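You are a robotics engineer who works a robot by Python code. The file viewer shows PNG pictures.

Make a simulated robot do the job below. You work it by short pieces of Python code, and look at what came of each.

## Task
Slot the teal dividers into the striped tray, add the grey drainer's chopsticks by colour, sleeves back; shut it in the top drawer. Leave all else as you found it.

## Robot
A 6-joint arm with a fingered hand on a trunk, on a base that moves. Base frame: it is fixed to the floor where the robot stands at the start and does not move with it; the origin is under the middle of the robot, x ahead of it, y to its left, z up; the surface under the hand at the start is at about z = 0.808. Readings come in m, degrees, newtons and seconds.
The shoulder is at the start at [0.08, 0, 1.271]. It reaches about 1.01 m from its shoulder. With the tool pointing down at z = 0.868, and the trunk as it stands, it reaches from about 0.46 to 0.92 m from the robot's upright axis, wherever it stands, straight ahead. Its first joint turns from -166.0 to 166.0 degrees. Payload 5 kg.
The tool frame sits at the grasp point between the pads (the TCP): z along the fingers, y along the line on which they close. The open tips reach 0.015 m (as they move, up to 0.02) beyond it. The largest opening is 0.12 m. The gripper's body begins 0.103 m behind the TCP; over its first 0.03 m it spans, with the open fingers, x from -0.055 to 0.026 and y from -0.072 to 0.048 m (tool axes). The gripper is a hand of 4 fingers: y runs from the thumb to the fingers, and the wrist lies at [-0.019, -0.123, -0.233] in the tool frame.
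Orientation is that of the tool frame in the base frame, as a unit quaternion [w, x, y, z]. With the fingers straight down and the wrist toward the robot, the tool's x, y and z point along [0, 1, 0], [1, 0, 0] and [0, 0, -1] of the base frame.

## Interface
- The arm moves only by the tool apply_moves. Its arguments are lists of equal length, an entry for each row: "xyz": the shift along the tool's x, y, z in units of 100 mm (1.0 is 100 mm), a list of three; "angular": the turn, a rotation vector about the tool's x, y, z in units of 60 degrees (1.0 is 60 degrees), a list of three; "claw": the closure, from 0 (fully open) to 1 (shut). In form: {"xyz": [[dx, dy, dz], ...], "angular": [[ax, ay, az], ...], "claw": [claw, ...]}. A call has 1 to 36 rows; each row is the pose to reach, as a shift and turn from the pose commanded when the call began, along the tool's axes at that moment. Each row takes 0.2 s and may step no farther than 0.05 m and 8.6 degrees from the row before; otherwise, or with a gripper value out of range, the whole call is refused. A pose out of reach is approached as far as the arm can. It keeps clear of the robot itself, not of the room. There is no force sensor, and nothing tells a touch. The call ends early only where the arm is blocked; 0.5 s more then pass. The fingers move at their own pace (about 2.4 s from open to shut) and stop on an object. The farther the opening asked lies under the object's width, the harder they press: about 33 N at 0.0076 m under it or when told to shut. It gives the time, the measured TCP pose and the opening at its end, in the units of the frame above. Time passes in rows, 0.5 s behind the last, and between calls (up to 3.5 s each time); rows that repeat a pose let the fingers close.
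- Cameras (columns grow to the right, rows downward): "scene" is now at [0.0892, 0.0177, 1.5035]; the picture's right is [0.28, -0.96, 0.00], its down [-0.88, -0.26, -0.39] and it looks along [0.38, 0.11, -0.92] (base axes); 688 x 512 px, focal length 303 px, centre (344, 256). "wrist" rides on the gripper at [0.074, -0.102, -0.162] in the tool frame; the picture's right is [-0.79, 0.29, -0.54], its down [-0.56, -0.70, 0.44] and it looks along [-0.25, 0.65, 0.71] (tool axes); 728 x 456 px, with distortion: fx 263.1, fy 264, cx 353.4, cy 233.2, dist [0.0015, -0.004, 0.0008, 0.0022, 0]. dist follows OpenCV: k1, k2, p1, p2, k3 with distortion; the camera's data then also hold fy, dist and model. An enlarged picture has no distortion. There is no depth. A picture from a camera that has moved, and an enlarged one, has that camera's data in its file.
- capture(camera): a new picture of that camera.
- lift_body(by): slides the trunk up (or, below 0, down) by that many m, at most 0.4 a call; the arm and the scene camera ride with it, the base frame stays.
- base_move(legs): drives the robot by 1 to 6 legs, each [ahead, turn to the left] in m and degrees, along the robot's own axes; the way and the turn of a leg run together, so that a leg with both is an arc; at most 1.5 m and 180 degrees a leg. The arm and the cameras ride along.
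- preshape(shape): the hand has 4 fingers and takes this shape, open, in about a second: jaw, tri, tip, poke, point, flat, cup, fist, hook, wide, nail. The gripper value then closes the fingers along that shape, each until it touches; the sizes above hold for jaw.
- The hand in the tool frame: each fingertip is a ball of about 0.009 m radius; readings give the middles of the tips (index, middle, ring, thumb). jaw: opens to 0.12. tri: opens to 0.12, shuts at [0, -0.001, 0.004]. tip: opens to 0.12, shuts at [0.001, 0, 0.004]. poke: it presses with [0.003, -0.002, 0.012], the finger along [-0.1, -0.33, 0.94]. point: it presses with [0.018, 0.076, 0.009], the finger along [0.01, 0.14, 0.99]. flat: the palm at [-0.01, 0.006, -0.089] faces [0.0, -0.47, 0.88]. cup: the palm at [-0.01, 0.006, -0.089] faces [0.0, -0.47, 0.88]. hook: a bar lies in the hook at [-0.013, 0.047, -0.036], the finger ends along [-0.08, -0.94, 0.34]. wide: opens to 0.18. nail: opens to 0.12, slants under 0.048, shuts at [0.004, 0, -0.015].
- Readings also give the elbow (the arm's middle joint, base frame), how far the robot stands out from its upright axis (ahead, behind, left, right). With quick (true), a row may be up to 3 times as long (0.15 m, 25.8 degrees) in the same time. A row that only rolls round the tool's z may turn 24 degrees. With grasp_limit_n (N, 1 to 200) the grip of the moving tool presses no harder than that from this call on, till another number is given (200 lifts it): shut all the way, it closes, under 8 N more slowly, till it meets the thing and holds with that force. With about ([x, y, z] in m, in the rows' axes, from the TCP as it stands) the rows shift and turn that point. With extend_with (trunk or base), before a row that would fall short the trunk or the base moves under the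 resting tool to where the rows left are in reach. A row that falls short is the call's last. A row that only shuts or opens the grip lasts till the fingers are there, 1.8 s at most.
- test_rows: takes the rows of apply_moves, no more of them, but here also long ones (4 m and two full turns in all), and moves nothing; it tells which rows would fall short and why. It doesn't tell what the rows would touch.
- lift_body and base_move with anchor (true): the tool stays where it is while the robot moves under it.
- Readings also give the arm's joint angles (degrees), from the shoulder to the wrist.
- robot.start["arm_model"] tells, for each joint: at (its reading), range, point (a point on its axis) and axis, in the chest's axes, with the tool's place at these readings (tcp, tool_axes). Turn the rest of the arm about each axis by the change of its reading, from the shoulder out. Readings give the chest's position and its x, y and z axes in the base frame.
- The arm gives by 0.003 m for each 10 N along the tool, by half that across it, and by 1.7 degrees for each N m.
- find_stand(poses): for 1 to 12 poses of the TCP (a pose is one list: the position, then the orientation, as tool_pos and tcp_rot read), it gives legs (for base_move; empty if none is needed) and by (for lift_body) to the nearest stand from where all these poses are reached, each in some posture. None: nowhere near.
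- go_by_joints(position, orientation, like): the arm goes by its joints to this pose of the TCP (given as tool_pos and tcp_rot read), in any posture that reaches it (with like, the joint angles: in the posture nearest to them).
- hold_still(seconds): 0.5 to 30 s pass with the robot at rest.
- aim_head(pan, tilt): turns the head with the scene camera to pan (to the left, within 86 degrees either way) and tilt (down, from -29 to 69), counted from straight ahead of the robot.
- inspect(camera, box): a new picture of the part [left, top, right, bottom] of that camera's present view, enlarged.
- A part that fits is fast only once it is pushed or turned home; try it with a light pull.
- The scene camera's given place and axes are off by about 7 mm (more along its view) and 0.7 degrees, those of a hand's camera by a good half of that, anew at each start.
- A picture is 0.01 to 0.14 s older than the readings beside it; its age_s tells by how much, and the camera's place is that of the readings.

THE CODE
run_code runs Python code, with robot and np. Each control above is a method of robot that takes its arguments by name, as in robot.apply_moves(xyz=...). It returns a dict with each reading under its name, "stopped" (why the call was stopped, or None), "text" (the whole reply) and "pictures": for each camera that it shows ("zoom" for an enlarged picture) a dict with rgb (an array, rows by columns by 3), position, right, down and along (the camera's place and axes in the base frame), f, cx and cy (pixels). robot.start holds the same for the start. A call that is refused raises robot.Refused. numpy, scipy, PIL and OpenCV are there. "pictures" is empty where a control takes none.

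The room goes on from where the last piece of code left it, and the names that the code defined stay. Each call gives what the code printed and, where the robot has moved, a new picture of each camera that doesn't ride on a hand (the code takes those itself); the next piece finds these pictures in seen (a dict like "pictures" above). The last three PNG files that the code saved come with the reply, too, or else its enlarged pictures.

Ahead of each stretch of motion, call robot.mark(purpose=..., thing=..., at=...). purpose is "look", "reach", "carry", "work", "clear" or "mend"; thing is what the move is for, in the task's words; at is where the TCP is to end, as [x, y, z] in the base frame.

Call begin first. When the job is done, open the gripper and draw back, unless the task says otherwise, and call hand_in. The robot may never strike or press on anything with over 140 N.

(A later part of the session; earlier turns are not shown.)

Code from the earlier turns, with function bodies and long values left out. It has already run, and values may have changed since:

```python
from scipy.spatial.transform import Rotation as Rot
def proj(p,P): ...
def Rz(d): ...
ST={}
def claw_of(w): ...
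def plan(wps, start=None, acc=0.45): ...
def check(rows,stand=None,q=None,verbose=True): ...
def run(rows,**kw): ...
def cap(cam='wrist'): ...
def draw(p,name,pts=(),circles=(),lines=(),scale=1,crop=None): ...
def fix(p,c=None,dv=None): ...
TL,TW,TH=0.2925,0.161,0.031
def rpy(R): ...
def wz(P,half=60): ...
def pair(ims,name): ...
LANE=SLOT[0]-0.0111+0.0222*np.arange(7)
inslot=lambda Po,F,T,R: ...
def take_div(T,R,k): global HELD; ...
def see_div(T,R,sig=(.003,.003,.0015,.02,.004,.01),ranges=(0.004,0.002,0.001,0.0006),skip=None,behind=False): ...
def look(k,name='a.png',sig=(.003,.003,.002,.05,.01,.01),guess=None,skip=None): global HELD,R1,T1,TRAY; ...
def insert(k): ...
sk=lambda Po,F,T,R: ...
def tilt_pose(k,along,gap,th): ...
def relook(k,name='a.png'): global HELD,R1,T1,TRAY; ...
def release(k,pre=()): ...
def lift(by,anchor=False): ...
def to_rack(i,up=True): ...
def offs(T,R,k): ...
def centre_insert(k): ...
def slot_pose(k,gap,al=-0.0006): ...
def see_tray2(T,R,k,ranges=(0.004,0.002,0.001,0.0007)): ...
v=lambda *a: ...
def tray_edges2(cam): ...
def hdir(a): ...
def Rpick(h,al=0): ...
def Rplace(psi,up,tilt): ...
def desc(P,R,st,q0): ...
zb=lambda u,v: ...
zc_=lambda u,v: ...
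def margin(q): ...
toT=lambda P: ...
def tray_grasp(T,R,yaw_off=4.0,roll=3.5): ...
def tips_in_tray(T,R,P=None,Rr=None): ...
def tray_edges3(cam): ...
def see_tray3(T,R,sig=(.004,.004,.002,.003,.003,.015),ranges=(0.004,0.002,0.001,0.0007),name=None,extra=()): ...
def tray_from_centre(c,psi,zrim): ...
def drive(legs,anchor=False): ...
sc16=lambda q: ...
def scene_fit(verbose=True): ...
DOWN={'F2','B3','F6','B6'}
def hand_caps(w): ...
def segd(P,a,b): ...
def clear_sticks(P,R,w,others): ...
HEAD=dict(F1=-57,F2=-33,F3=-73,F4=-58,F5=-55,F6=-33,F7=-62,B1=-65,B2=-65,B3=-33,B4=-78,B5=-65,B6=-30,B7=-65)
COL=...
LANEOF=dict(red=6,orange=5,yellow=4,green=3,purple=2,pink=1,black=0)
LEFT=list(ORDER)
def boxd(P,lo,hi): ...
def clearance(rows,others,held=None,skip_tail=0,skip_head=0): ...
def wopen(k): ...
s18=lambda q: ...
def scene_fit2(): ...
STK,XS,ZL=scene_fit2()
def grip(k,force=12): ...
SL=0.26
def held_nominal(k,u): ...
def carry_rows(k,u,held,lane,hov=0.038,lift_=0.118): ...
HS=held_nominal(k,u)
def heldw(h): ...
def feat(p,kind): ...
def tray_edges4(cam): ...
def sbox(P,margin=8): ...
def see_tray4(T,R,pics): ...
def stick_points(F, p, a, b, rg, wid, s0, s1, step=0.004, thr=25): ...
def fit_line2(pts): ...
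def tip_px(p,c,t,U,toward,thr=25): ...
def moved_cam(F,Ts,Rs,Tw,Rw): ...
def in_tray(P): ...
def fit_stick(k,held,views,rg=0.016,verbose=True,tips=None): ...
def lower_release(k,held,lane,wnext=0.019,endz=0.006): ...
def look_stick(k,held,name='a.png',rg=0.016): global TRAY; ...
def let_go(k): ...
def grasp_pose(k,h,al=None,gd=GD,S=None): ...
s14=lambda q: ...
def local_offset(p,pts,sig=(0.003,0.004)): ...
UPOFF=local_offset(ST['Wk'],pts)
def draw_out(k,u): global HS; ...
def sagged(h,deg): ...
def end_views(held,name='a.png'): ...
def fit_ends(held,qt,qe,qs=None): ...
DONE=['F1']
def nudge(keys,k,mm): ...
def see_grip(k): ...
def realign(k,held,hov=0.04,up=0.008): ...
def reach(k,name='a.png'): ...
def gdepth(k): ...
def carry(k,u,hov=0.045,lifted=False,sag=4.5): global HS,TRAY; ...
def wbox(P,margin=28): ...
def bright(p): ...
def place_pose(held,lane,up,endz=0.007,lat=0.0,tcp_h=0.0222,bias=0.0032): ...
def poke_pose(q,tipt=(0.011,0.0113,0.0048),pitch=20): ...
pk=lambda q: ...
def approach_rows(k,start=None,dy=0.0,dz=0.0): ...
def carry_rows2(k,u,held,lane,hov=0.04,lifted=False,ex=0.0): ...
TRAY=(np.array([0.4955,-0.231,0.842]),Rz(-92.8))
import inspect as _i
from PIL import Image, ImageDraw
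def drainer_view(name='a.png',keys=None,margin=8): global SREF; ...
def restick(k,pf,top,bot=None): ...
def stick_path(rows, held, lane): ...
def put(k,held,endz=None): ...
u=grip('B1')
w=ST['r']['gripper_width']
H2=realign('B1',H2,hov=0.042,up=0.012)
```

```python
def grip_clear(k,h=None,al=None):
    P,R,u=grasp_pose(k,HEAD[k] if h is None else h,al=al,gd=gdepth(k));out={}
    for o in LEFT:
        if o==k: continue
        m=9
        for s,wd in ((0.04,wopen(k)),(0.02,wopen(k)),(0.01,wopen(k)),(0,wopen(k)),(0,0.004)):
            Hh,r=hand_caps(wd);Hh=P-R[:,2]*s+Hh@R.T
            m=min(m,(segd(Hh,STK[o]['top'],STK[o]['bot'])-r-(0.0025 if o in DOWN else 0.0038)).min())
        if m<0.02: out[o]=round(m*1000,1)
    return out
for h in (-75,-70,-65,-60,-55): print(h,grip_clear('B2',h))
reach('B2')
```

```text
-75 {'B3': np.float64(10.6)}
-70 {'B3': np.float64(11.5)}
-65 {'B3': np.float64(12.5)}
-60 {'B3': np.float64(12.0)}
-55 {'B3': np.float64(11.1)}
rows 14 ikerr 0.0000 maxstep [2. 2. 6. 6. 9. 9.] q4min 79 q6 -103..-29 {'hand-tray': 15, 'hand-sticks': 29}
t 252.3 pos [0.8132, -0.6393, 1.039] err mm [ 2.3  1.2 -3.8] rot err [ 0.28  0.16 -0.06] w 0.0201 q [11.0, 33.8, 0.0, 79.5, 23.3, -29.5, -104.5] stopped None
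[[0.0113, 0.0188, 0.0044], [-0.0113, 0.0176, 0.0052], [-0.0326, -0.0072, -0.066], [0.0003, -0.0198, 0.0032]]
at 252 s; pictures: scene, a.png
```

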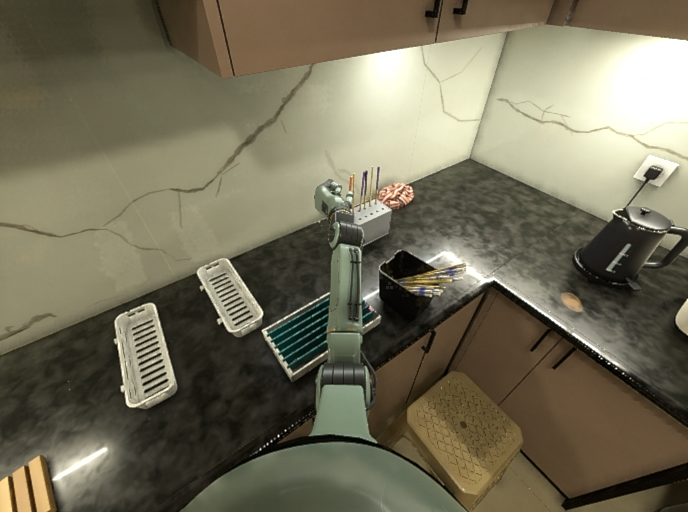

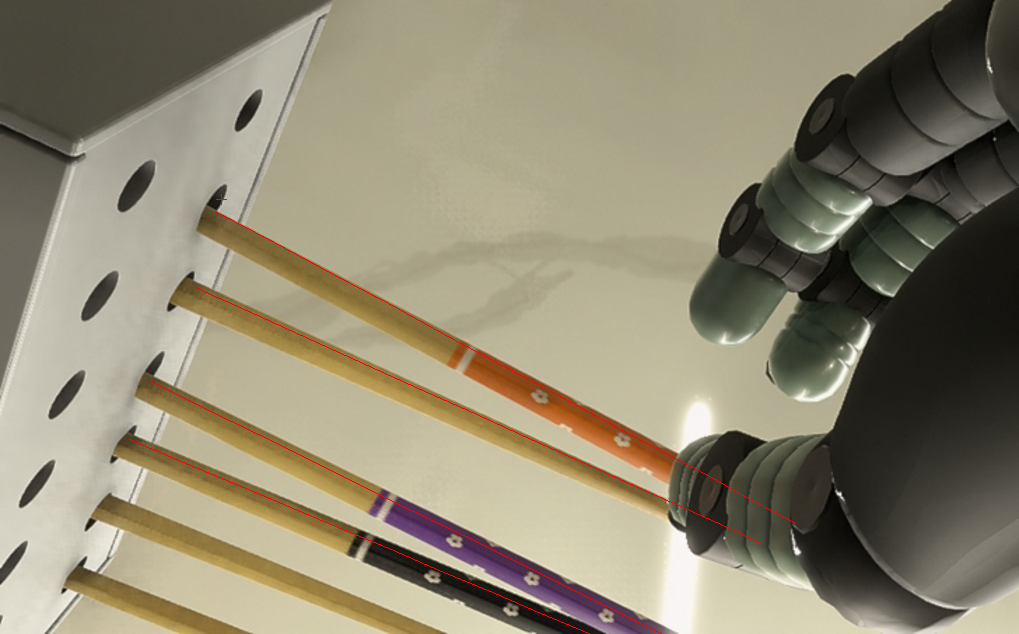

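```python
d=ST['cR']@np.array([0,-0.76,0.64])*0.0018; d[2]=0; print(d)
for k in ('B2','B4','B5','B7'):
    for e in ('top','bot','hole'): STK[k][e]=STK[k][e]+d
u=grip('B2')
w=ST['r']['gripper_width']
assert 0.0008<w<0.008,w
H2=carry('B2',u,hov=0.053,sag=4.5)
```

```text
[-0.0007 -0.0016  0.    ]
t 255.1 pos [0.8281, -0.6778, 1.0335] err mm [ 0.9  0.2 -4.4] rot err [ 0.4   0.19 -0.17] w 0.0014 q [12.8, 39.3, 0.0, 68.7, 31.8, -25.6, -113.2] stopped None
[[0.0129, 0.0086, 0.0042], [-0.0104, 0.0079, 0.0054], [-0.0332, -0.0082, -0.0739], [-0.0002, -0.012, 0.0032]]
rows 19 ikerr 0.0000 maxstep [ 2.  5. 10.  6. 10.  9.] q4min 68 q6 -105..-25 {'hand-sticks': 9}
t 259.4 pos [0.6103, -0.4669, 0.9143] err mm [ 1.   0.3 -2.9] rot err [ 0.41 -0.17 -0.12] w 0.0016 q [19.2, 26.9, 0.0, 104.1, 25.9, -101.7, -32.1] stopped None
[[0.0124, 0.0078, 0.0058], [-0.0104, 0.0079, 0.0054], [-0.0323, -0.0049, -0.0778], [-0.0002, -0.012, 0.0032]]
tray [ 0.4955 -0.2322  0.8402] [  0.2   -0.23 -91.25] n 500 inl 0.83 med 0.228 d [-1.   3.9 -0.9  0.2 -0.2  1.5]
tray [ 0.4969 -0.2326  0.841 ] [ -0.67  -0.09 -91.36] n 573 inl 0.88 med 0.165 d [-0.5  5.1 -1.8 -0.7 -0.1  1.4]
stick: dy -0.7 dz 2.7 yaw 0.3 pitch -5.0 slide -1.3 sd end mm [0.9 1.6] cost 3.5 n [47, 47] | grip end [271.7 117.2  72.4] free end [ 12.8 125.7  49.5]
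at 259 s; pictures: scene, a.png
```

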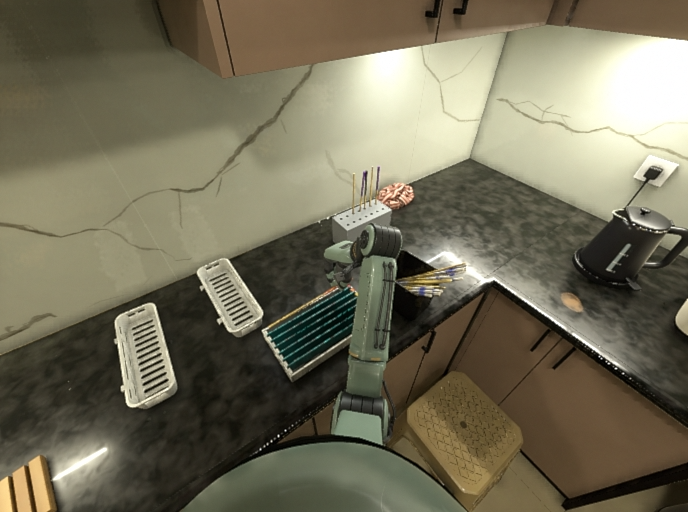

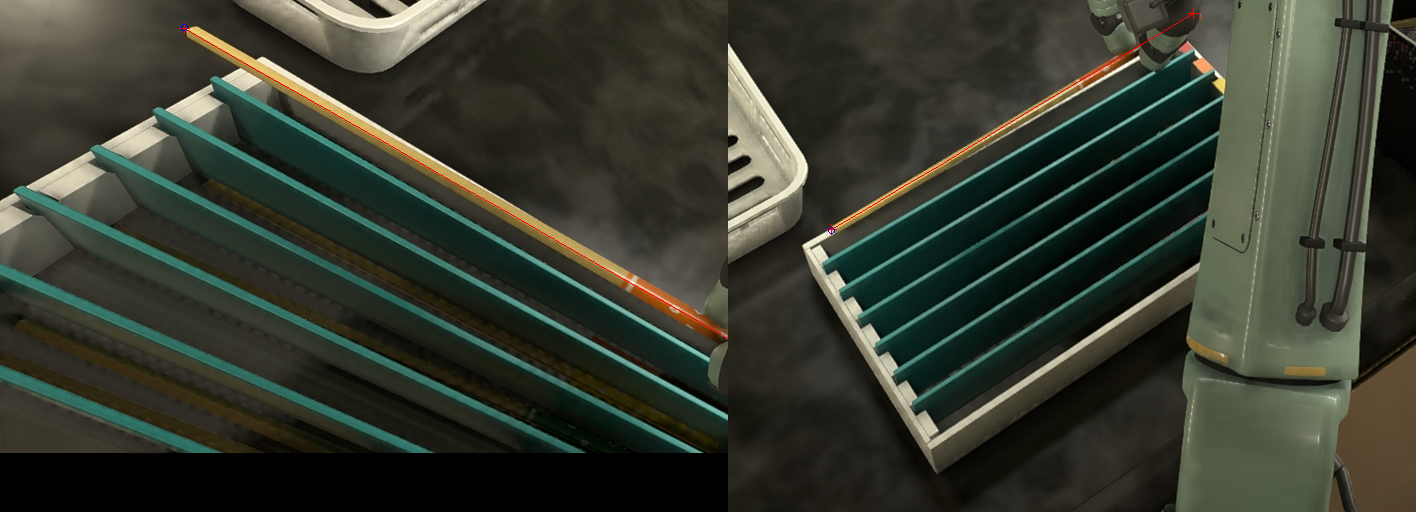

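```python
print(TRAY[0],Rot.from_matrix(TRAY[1]).as_euler('xyz',degrees=True))
def tip_low(P,Rp):
    t=np.array(ST['r']['fingertips'])[[0,1,3]]
    Q_=((P+t@Rp.T)-TRAY[0])@TRAY[1]
    return Q_
P,Rp=place_pose(H2,5,True,endz=0.009)
print(np.round(tip_low(P,Rp)*1000,1))
```

```text
[ 0.4955 -0.2322  0.8402] [  0.1977  -0.2282 -91.2534]
[[219.5 133.7  15.6]
 [242.2 134.   17.4]
 [232.  114.   19. ]]
at 259 s; pictures: none, as the robot has not moved
```

```python
def put(k,held,endz=None):
    lane=LANEOF[COL[k]];second=any(COL.get(o)==COL[k] for o in DONE)
    endz=endz or ((0.0075 if k in DOWN else 0.006)+(0.003 if second else 0))
    P,Rp=place_pose(held,lane,k not in DOWN,endz=endz);w=claw_of(0.015)
    h=0.0222+max(0,0.018-tip_low(P,Rp)[:,2].min());P,Rp=place_pose(held,lane,k not in DOWN,endz=endz,tcp_h=h)
    rows=plan([(P,Rp,None,0.3)]);cl=stick_path(rows,held,lane)
    if cl<0.004:
        rows=plan([(P+[0,0,0.046-endz],Rp,None,0.35),(P,Rp,None,0.3)]);cl2=stick_path(rows,held,lane)
        print('via used: clearance %.1f -> %.1f mm'%(cl*1000,cl2*1000));assert cl2>0.003
    Q,e=check(rows,verbose=False);assert e<0.002
    robot.mark(purpose='carry',thing=COL[k]+' chopstick',at=list(P))
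    r=run(rows)
    Tt,Rt_=TRAY;yl=LANE[lane];a,b=heldw(held)
    W_=wbox([a+(b-a)*0.1,b],margin=20);pre=draw(bright(fix(W_)),None,pts=[a,b,b+(a-b)*(0.097/SL if k in DOWN else 0.163/SL)])
    r=run([(P,Rp,w),(P,Rp,w)]);DONE.append(k)
    Wp=wbox([Tt+Rt_@e for e in ([0,yl,0],[TL,yl,0],[TL,yl+0.02,0])],margin=15)
    pair([pre,Image.fromarray(bright(Wp)['rgb'])],'c.png')
TRAYN=(np.array([0.496,-0.2324,0.842]),Rz(-91.3))
src=_i.getsource(carry).replace("TRAY=(np.array([0.4955,-0.231,0.842]),Rz(-92.8))","TRAY=TRAYN")
exec(src)
put('B2',H2)
PD=drainer_view('b.png')
```

```text
t 260.9 pos [0.6179, -0.4642, 0.8635] err mm [ 1.6  1.7 -2.6] rot err [ 0.29 -0.05  0.2 ] w 0.0016 q [17.2, 22.3, 0.0, 102.1, 22.6, -93.4, -38.1] stopped None
t 262.6 pos [0.618, -0.464, 0.8634] err mm [ 1.7  1.9 -2.7] rot err [ 0.21 -0.13  0.2 ] w 0.017 q [17.2, 22.2, 0.0, 102.2, 22.6, -93.3, -38.2] stopped None
B3 top [496.6 248.8]; B3 bot [481.1 888.6]; B4 top [658.  221.8]; B4 bot [591.3 847.6]; B5 top [695.7 206.8]; B5 bot [663.4 811.5]; B6 top [792.2 140.4]; B6 bot [750.8 769.3]; B7 top [890.8 134. ]; B7 bot [843.1 733.2]; (1376, 1024)
at 263 s; pictures: scene, c.png, b.png
```

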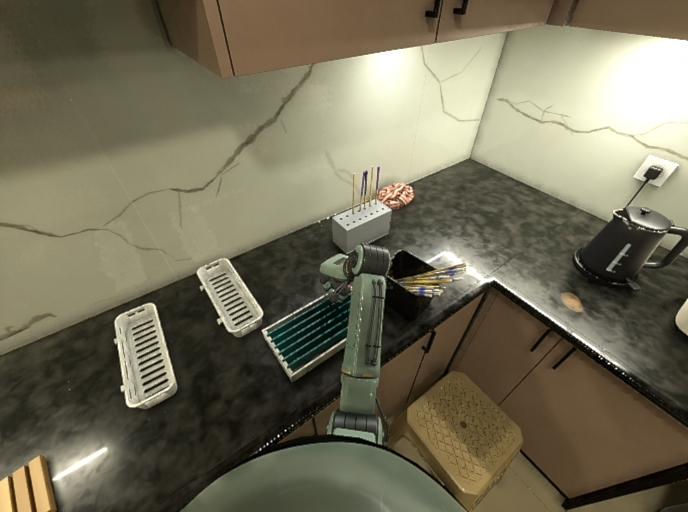

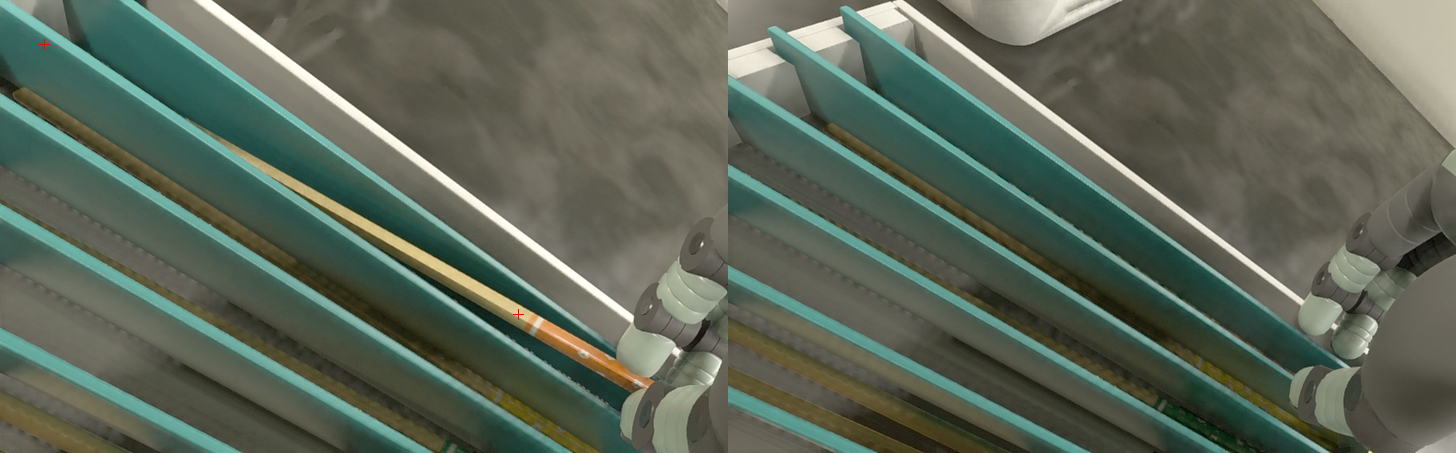

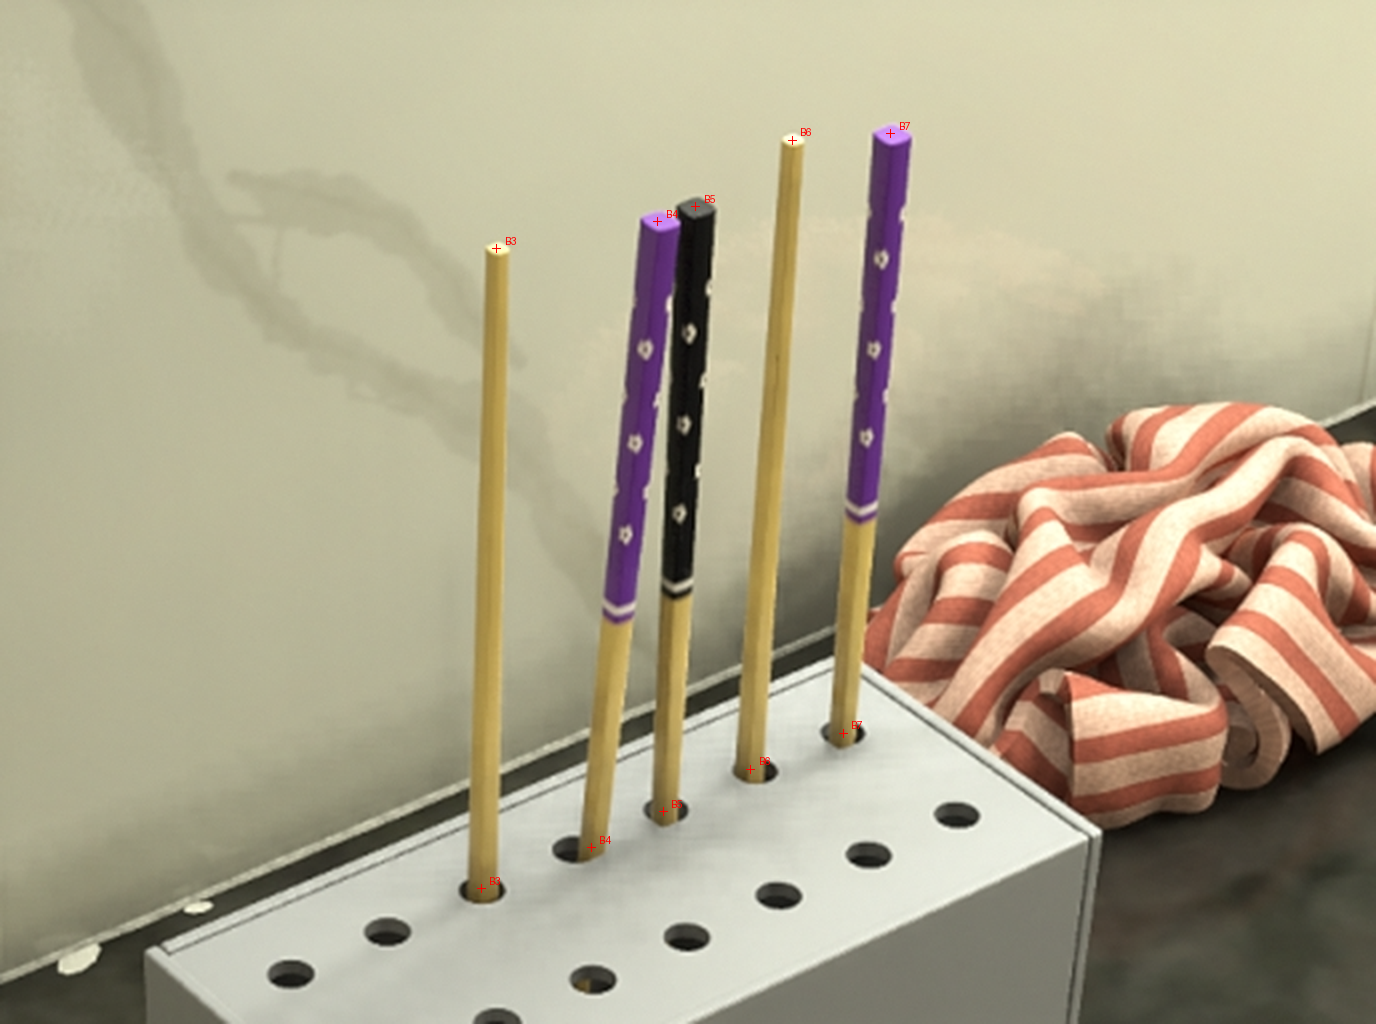

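```python
def ikq(k,h,al=None):
    P,R,u=grasp_pose(k,h,al=al,gd=gdepth(k))
    return P,R
for h in (-45,-40,-36,-33,-30,-25): print('B3',h,grip_clear('B3',h))
```

```text
B3 -45 {'B4': np.float64(6.7), 'B5': np.float64(18.9)}
B3 -40 {'B4': np.float64(6.0), 'B5': np.float64(18.1)}
B3 -36 {'B4': np.float64(5.6), 'B5': np.float64(17.6)}
B3 -33 {'B4': np.float64(5.4), 'B5': np.float64(17.3)}
B3 -30 {'B4': np.float64(5.0), 'B5': np.float64(17.0)}
B3 -25 {'B4': np.float64(3.7), 'B5': np.float64(15.8)}
at 263 s; pictures: none, as the robot has not moved
```

```python
reach('B3')
```

```text
rows 20 ikerr 0.0000 maxstep [ 2.  4.  7. 12.  6. 16.] q4min 66 q6 -94..-37 {'hand-tray': 18, 'hand-sticks': 28}
t 267.1 pos [0.8014, -0.6771, 1.041] err mm [ 0.1  0.2 -3.9] rot err [0.51 0.08 0.26] w 0.0169 q [4.2, 38.5, 0.0, 66.7, -62.1, -43.6, 144.7] stopped None
[[0.0113, 0.0168, 0.0039], [-0.0113, 0.0171, 0.0055], [-0.0334, -0.0083, -0.0645], [0.0004, -0.018, 0.0027]]
at 267 s; pictures: scene, a.png
```

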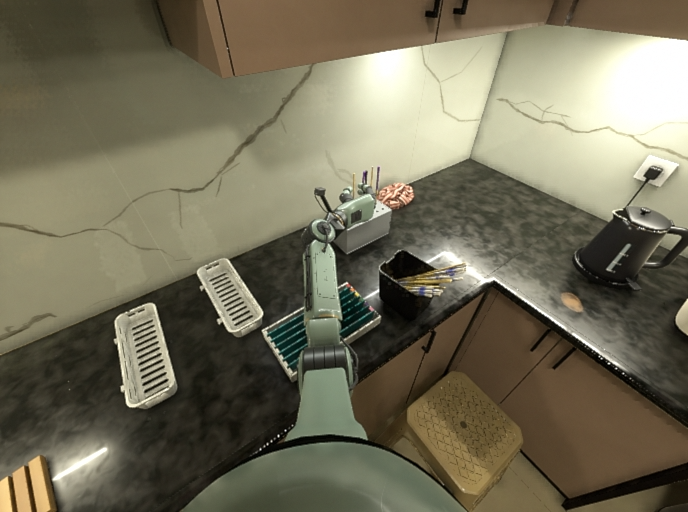

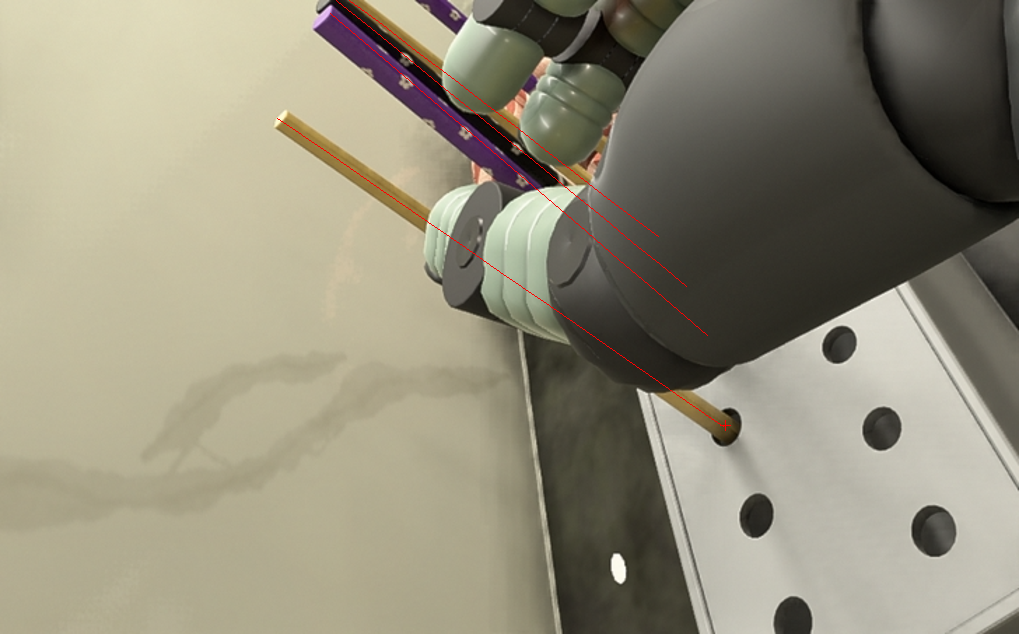

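```python
u=grip('B3')
print(ST['r']['gripper_width'])
p=cap('wrist'); Image.fromarray(p['rgb']).save('b.png')
ft=np.array(ST['r']['fingertips']); assert ft[0,1]-ft[3,1]<0.026
draw_out('B3',u)
```

```text
t 269.6 pos [0.8367, -0.6978, 1.0346] err mm [ 2.2  1.1 -4.8] rot err [0.43 0.1  0.18] w 0.002 q [4.2, 45.8, 0.0, 51.9, -69.9, -40.5, 155.1] stopped None
[[0.0111, 0.0072, 0.0037], [-0.0123, 0.0082, 0.0046], [-0.0331, -0.0084, -0.0678], [0.0006, -0.0122, 0.0037]]
0.002
t 271.2 pos [0.8367, -0.7007, 1.1625] err mm [ 0.8 -0.5 -4.9] rot err [ 0.34 -0.21  0.18] w 0.0015 q [4.4, 50.5, 0.0, 64.3, -54.5, -48.3, 133.7] stopped None
at 271 s; pictures: scene, b.png, a.png
```

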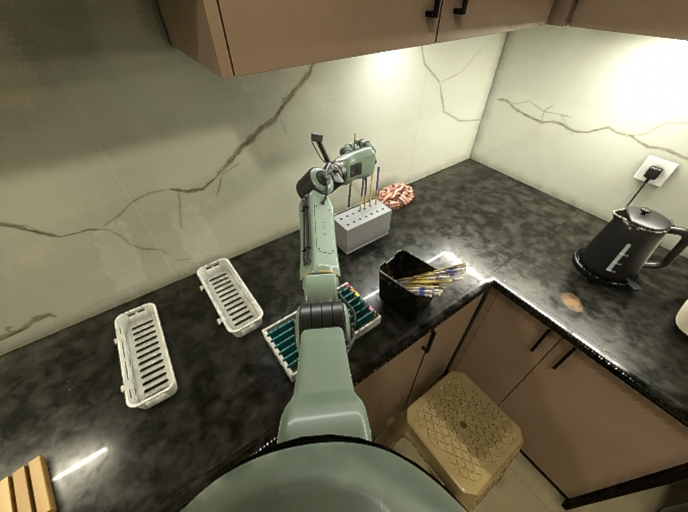

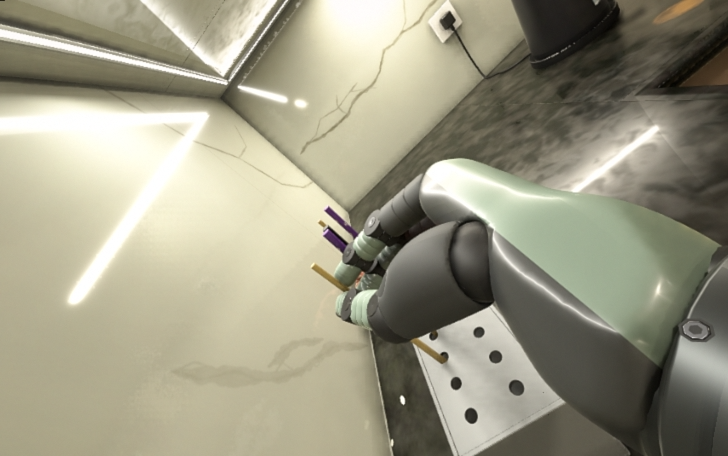

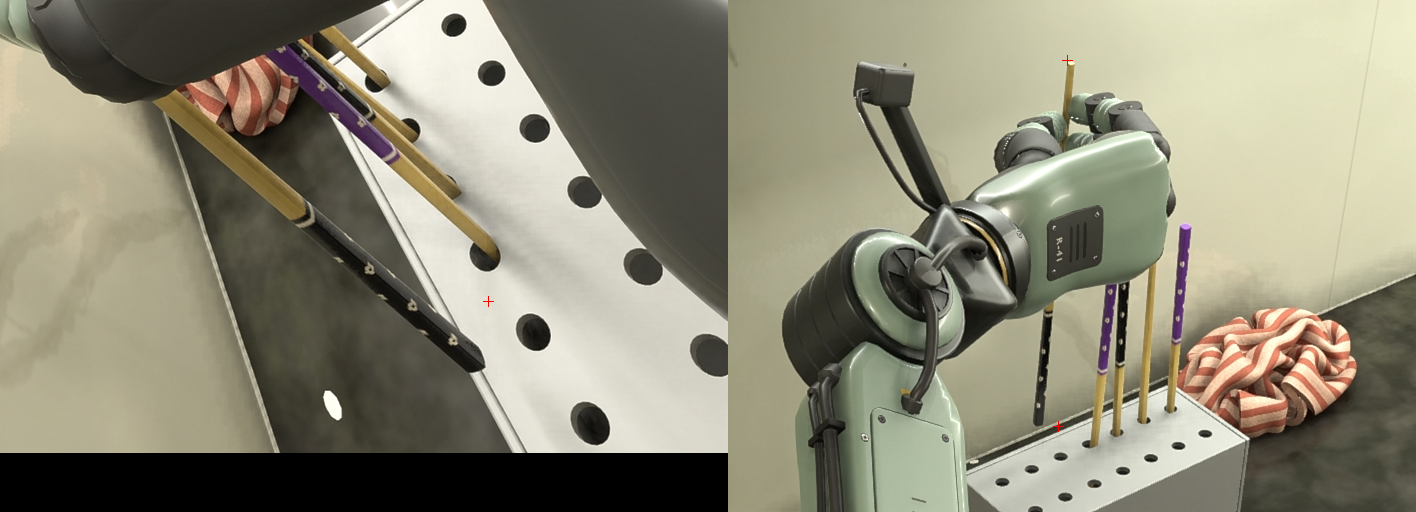

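```python
COL['B3']='black'
```

```text
at 271 s; pictures: none, as the robot has not moved
```

```python
def end_views_air(held,name='a.png',off=None):
    a,b=heldw(held);Wt=wz(a,45);We=wz(b,55);Se=sbox([b+[0.03,0.03,0],b-[0.03,0.03,0]],margin=14);Se['cam']='s'
    Fe=dict(fix(Se));Fe['position']=np.array(Fe['position'])+(UPOFF if off is None else off)
    ims=[draw(fix(Wt),None,pts=[a]).crop((164,0,564,453)),draw(fix(We),None,pts=[b]).crop((164,0,564,453)),draw(Fe,None,pts=[b]).crop((144,30,544,483))]
    pair(ims,name);ST['ev']=(Wt,We,Fe)
    print('predicted',proj(fix(Wt),a)[0]-[164,0],proj(fix(We),b)[0]+[236,0],proj(Fe,b)[0]+[656,-30])
print(UPOFF)
end_views_air(HS)
```

```text
<function local_offset.<locals>.<lambda> at 0x7fba9db05120>
Traceback (most recent call last):
  File "code142", line 8, in <module>
    end_views_air(HS)
    ~~~~~~~~~~~~~^^^^
  File "code142", line 3, in end_views_air
    Fe=dict(fix(Se));Fe['position']=np.array(Fe['position'])+(UPOFF if off is None else off)
                                    ~~~~~~~~~~~~~~~~~~~~~~~~^^~~~~~~~~~~~~~~~~~~~~~~~~~~~~~~
TypeError: unsupported operand type(s) for +: 'float' and 'function'
at 271 s; pictures: 663_zoom.png, 664_zoom.png, 665_zoom.png
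```

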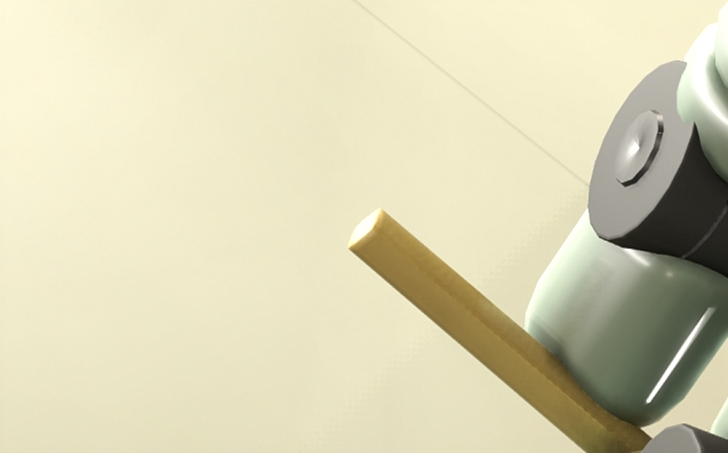

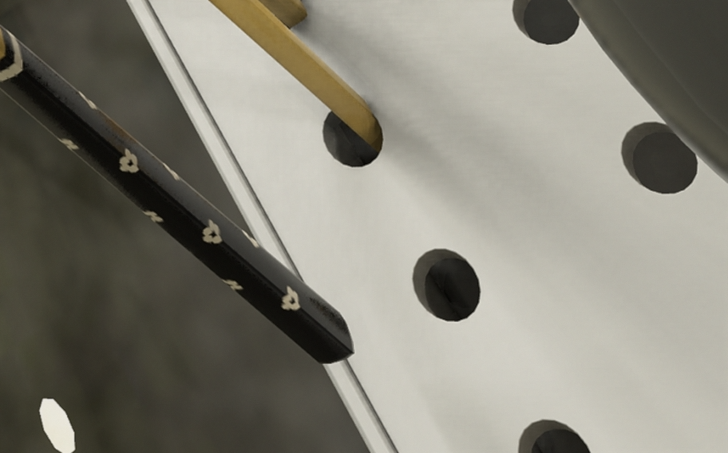

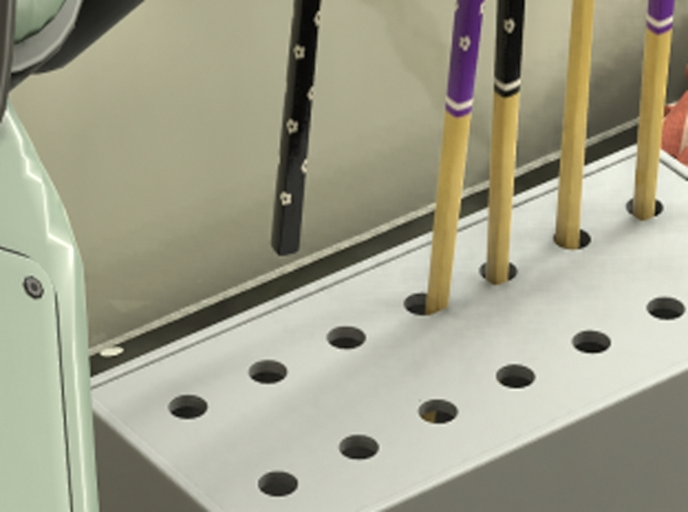

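```python
end_views_air(HS,name='b.png',off=np.array([0.0022,0,0.0016]))
Hn=fit_ends(HS,(202,228),(572,341),(941,217))
print(np.round(HS,4),np.round(Hn,4))
```

```text
predicted [203.5132 226.8387] [596.3383 224.538 ] [1002.2902  234.0681]
dy -2.0 dz -1.6 yaw -3.8 pitch -0.8 slide -0.2 len -0.3 sd [0.8 1.2] [-1.2 -0.8 -2.7 -0.2 -0.1 -0.3  0.1 -0.3 -0.2 -0.4 -0.5  1.4] | grip end [465.5 356.2 363.2] free end [449.1 364.8 104.1]
[[ 0.0397  0.     -0.0009]
 [-0.2184 -0.      0.0308]] [[ 0.0396  0.0006  0.0002]
 [-0.2172 -0.0166  0.0356]]
at 271 s; pictures: b.png
```

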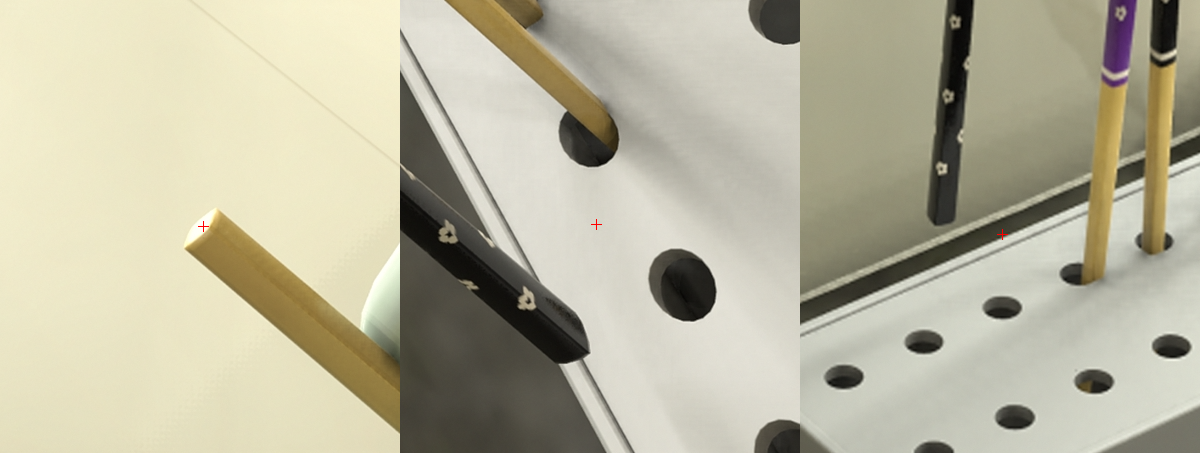

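```python
HS=Hn
H=carry('B3',u,hov=0.053,lifted=True,sag=4)
```

```text
rows 21 ikerr 0.0000 maxstep [ 2.  6. 12.  7.  5. 11.] q4min 64 q6 -112..-48 {'stick-drainer': 29}
t 275.9 pos [0.5108, -0.2922, 0.9149] err mm [ 0.   2.4 -2.3] rot err [ 0.25 -0.12  0.2 ] w 0.0015 q [11.3, 5.1, 0.0, 138.4, 24.7, -110.7, -26.8] stopped None
[[0.0111, 0.0072, 0.0037], [-0.0126, 0.0063, 0.0039], [-0.0323, -0.0041, -0.0779], [-0.0006, -0.0114, 0.0032]]
tray [ 0.4973 -0.2347  0.8422] [ -0.54  -0.21 -91.5 ] n 374 inl 0.96 med 0.152 d [ 2.5  0.9 -0.  -0.5 -0.2 -0.2]
tray [ 0.4979 -0.233   0.8383] [  0.02  -0.07 -91.36] n 324 inl 0.76 med 0.171 d [ 0.6  1.8 -3.5  0.  -0.1 -0.1]
few points 0 4
stick: dy -9.2 dz 11.0 yaw -11.3 pitch 15.4 slide -82.1 sd end mm [4.4 6.8] cost 688.6 n [10, 8] | grip end [104.   -2.6  85. ] free end [358.9 -49.7 106. ]
predicted [202.7641 226.0841] [598.1253 224.613 ] [987.0725 242.3372]
at 276 s; pictures: scene, a.png
```

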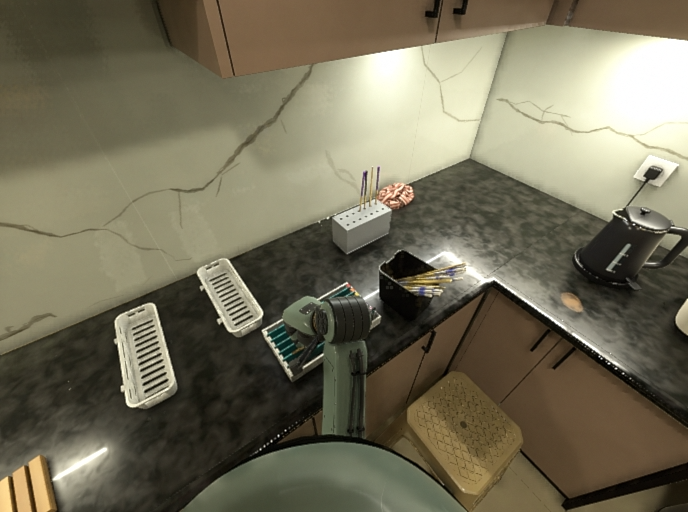

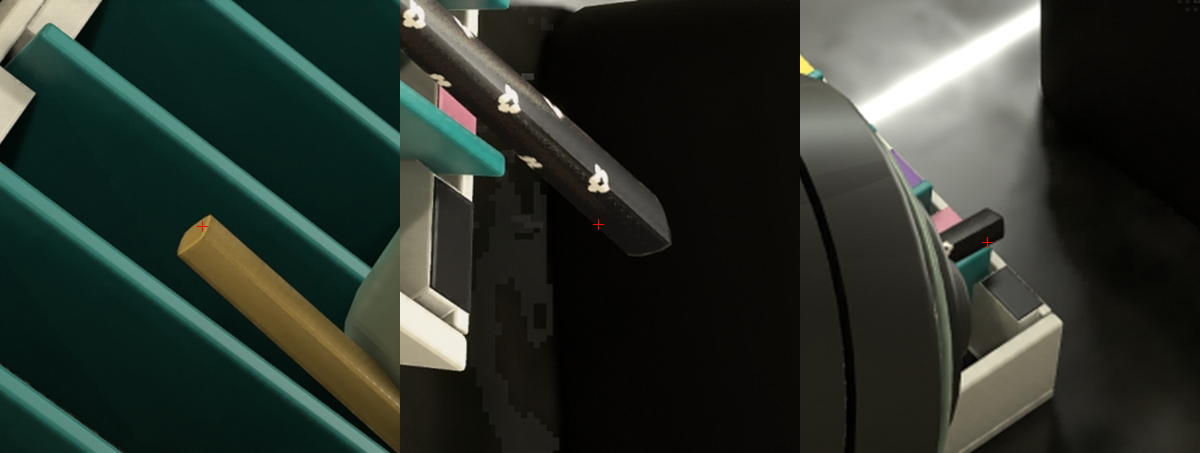

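```python
H2=fit_ends(HS,(195,235),(646,228),(995,222))
```

```text
dy -1.7 dz -2.4 yaw 0.1 pitch 1.7 slide -0.5 len 0.1 sd [0.8 1.1] [-0.9 -1.2  0.1  0.5 -0.2  0.1  0.3 -0.3  0.1 -0.  -0.3  0.1] | grip end [20.8 12.5 74.2] free end [278.2  14.1  36.5]
at 276 s; pictures: none, as the robot has not moved
```

```python
put('B3',H2)
PD=drainer_view('b.png')
```

```text
t 277.4 pos [0.513, -0.2937, 0.8627] err mm [ 1.2  2.4 -1.8] rot err [0.23 0.08 0.14] w 0.0014 q [11.4, 0.1, 0.0, 132.9, 23.7, -102.0, -30.2] stopped None
t 278.8 pos [0.5125, -0.2934, 0.8603] err mm [ 0.7  2.7 -4.2] rot err [0.15 0.16 0.14] w 0.0162 q [11.4, 0.0, 0.0, 132.8, 23.6, -101.9, -30.3] stopped None
B4 top [597.6 233.3]; B4 bot [527.7 889.8]; B5 top [637.2 217.6]; B5 bot [603.4 852. ]; B6 top [738.4 147.9]; B6 bot [695.  807.7]; B7 top [841.9 141.2]; B7 bot [791.9 769.8]; (1376, 1024)
at 279 s; pictures: scene, c.png, b.png
```

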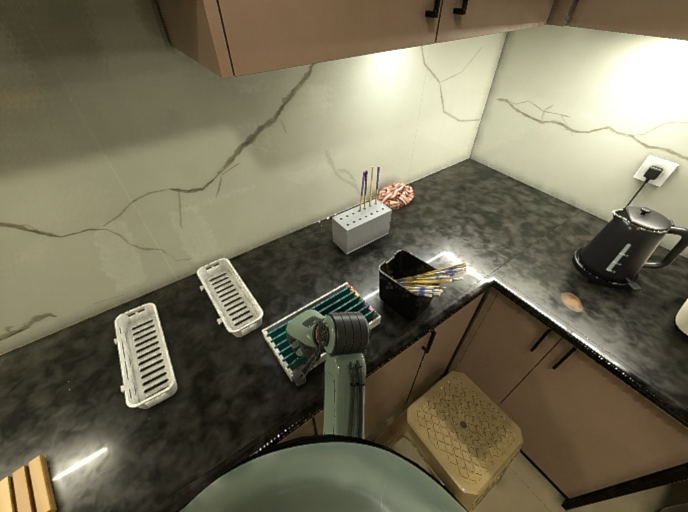

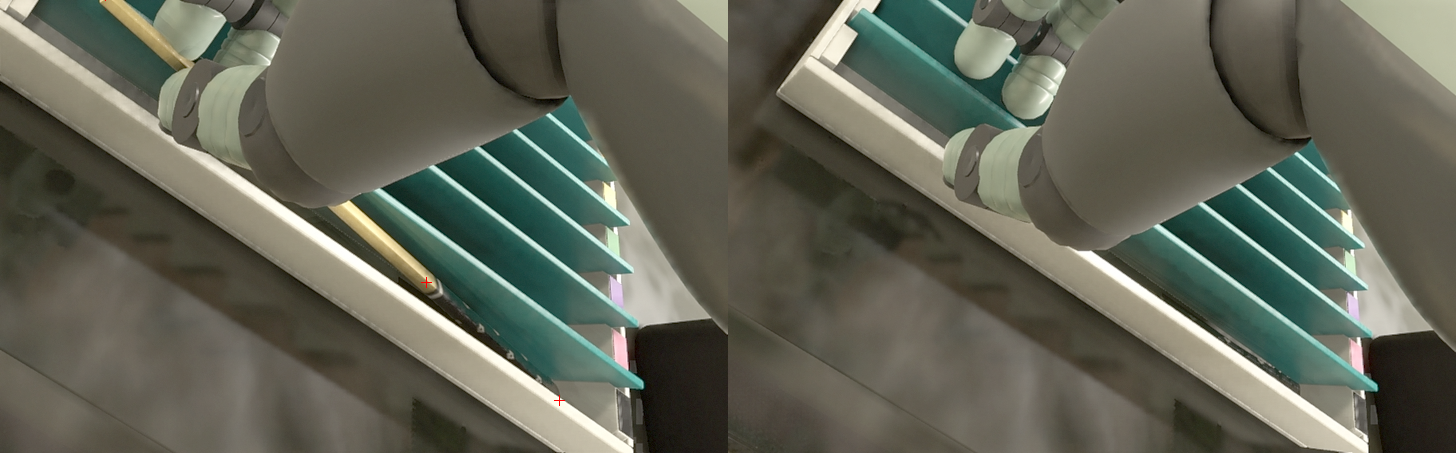

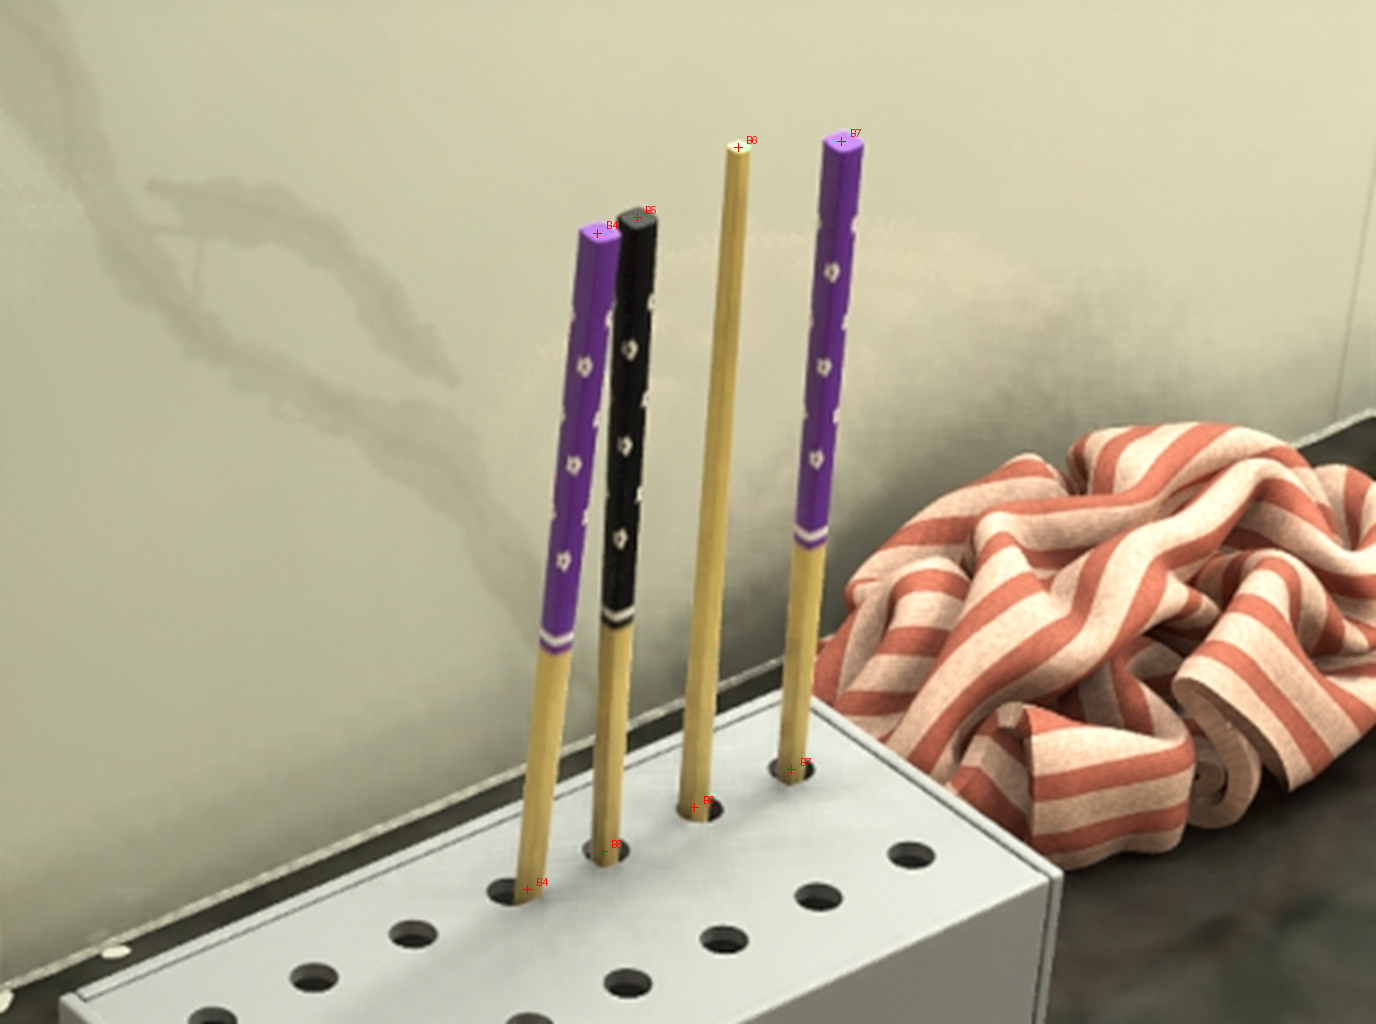

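```python
GDEP={}
def gdepth(k): return GDEP.get(k,0.04)
for gd in (0.04,0.05,0.06):
    GDEP['B4']=gd
    print(gd,[(h,grip_clear('B4',h)) for h in (-90,-84,-78,-72,-66)])
GDEP={}
for h in (-84,-78,-72):
    HEAD['B4']=h
    rows=approach_rows('B4');out,e=clearance(rows,LEFT)
    P,R,u_=grasp_pose('B4',h,gd=0.04)
    Q,e=check(rows+[(P,R,0.8)],verbose=False);print(h,e,Q[-1].round(0))
HEAD['B4']=-78
```

```text
0.04 [(-90, {'B5': np.float64(2.4)}), (-84, {'B5': np.float64(3.3)}), (-78, {'B5': np.float64(2.4)}), (-72, {'B5': np.float64(1.5)}), (-66, {'B5': np.float64(0.5)})]
0.05 [(-90, {'B5': np.float64(2.9)}), (-84, {'B5': np.float64(3.8)}), (-78, {'B5': np.float64(3.0)}), (-72, {'B5': np.float64(2.0)}), (-66, {'B5': np.float64(1.0)})]
0.06 [(-90, {'B5': np.float64(3.4)}), (-84, {'B5': np.float64(4.4)}), (-78, {'B5': np.float64(3.6)}), (-72, {'B5': np.float64(2.6)}), (-66, {'B5': np.float64(1.6)})]
rows 15 ikerr 0.0000 maxstep [ 2.  5.  9.  5. 12.  4.] q4min 65 q6 -108..-24 {'hand-tray': 16, 'hand-sticks': 29}
-84 1.908325856587396e-05 [  9.  47.   0.  55. -31. -19. -53.]
rows 15 ikerr 0.0000 maxstep [ 2.  5.  9.  4. 12.  4.] q4min 68 q6 -108..-22 {'hand-tray': 16, 'hand-sticks': 29}
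-78 1.6174476763086958e-05 [ 11.  46.   0.  57.  -5. -17. -79.]
rows 15 ikerr 0.0000 maxstep [ 2.  5.  9.  5. 12.  8.] q4min 70 q6 -107..-23 {'hand-tray': 16, 'hand-sticks': 29}
-72 1.735771264153681e-05 [  14.   45.    0.   59.   23.  -18. -106.]
at 279 s; pictures: none, as the robot has not moved
```

```python
HEAD['B4']=-80
reach('B4')
```

```text
rows 15 ikerr 0.0000 maxstep [ 2.  5.  9.  5. 12.  4.] q4min 67 q6 -108..-23 {'hand-tray': 16, 'hand-sticks': 29}
t 282.3 pos [0.8218, -0.6919, 1.0377] err mm [ 3.5 -1.7 -5.5] rot err [ 0.48 -0.09 -0.05] w 0.0188 q [8.0, 41.0, 0.0, 66.2, -17.7, -22.5, -66.0] stopped None
[[0.0125, 0.019, 0.0052], [-0.012, 0.0174, 0.0042], [-0.0332, -0.0086, -0.066], [0.0001, -0.0191, 0.0031]]
at 282 s; pictures: scene, a.png
```

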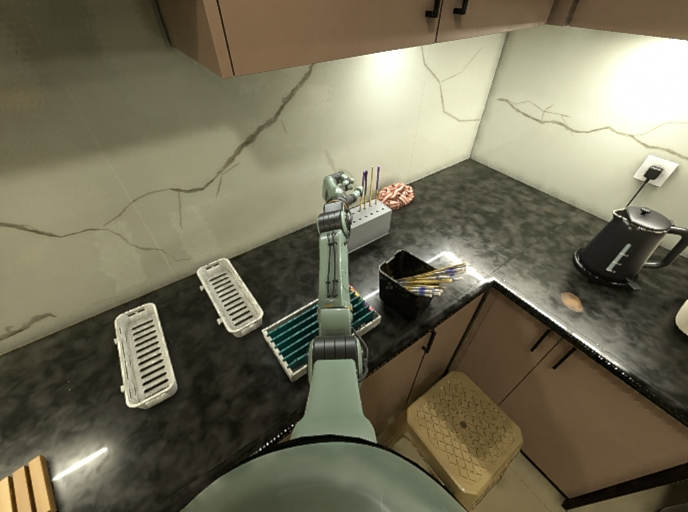

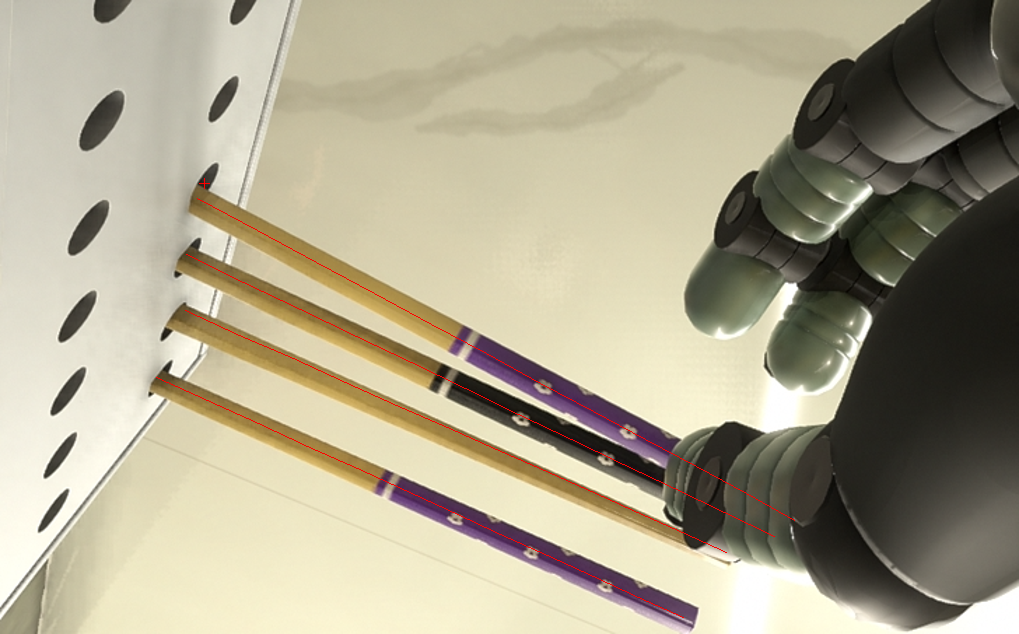

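```python
u=grip('B4')
print(ST['r']['gripper_width'])
s=STK['B4'];Wk=wbox([s['top']+[0,0,0.005],s['bot'],s['top']+[0,0.02,0],s['bot']+[0,-0.03,0],s['bot']+[0,0.03,0]])
Sk=sbox([s['top']+[0,0.05,0],s['top']+[0,-0.07,0],s['bot']],margin=8)
pair([draw(fix(Wk),None,lines=[(STK[o]['top'],STK[o]['bot']) for o in LEFT[:4]]),Image.fromarray(Sk['rgb'])],'a.png')
```

```text
t 284.8 pos [0.8274, -0.7289, 1.0348] err mm [ 2.   0.4 -3.3] rot err [ 0.48 -0.09 -0.05] w 0.0 q [10.4, 45.9, 0.0, 56.3, -14.6, -17.0, -68.6] stopped None
[[0.0118, 0.0075, 0.0061], [-0.011, 0.009, 0.0044], [-0.0331, -0.0082, -0.0669], [0.0002, -0.012, 0.0036]]
0.0
at 285 s; pictures: scene, a.png
```

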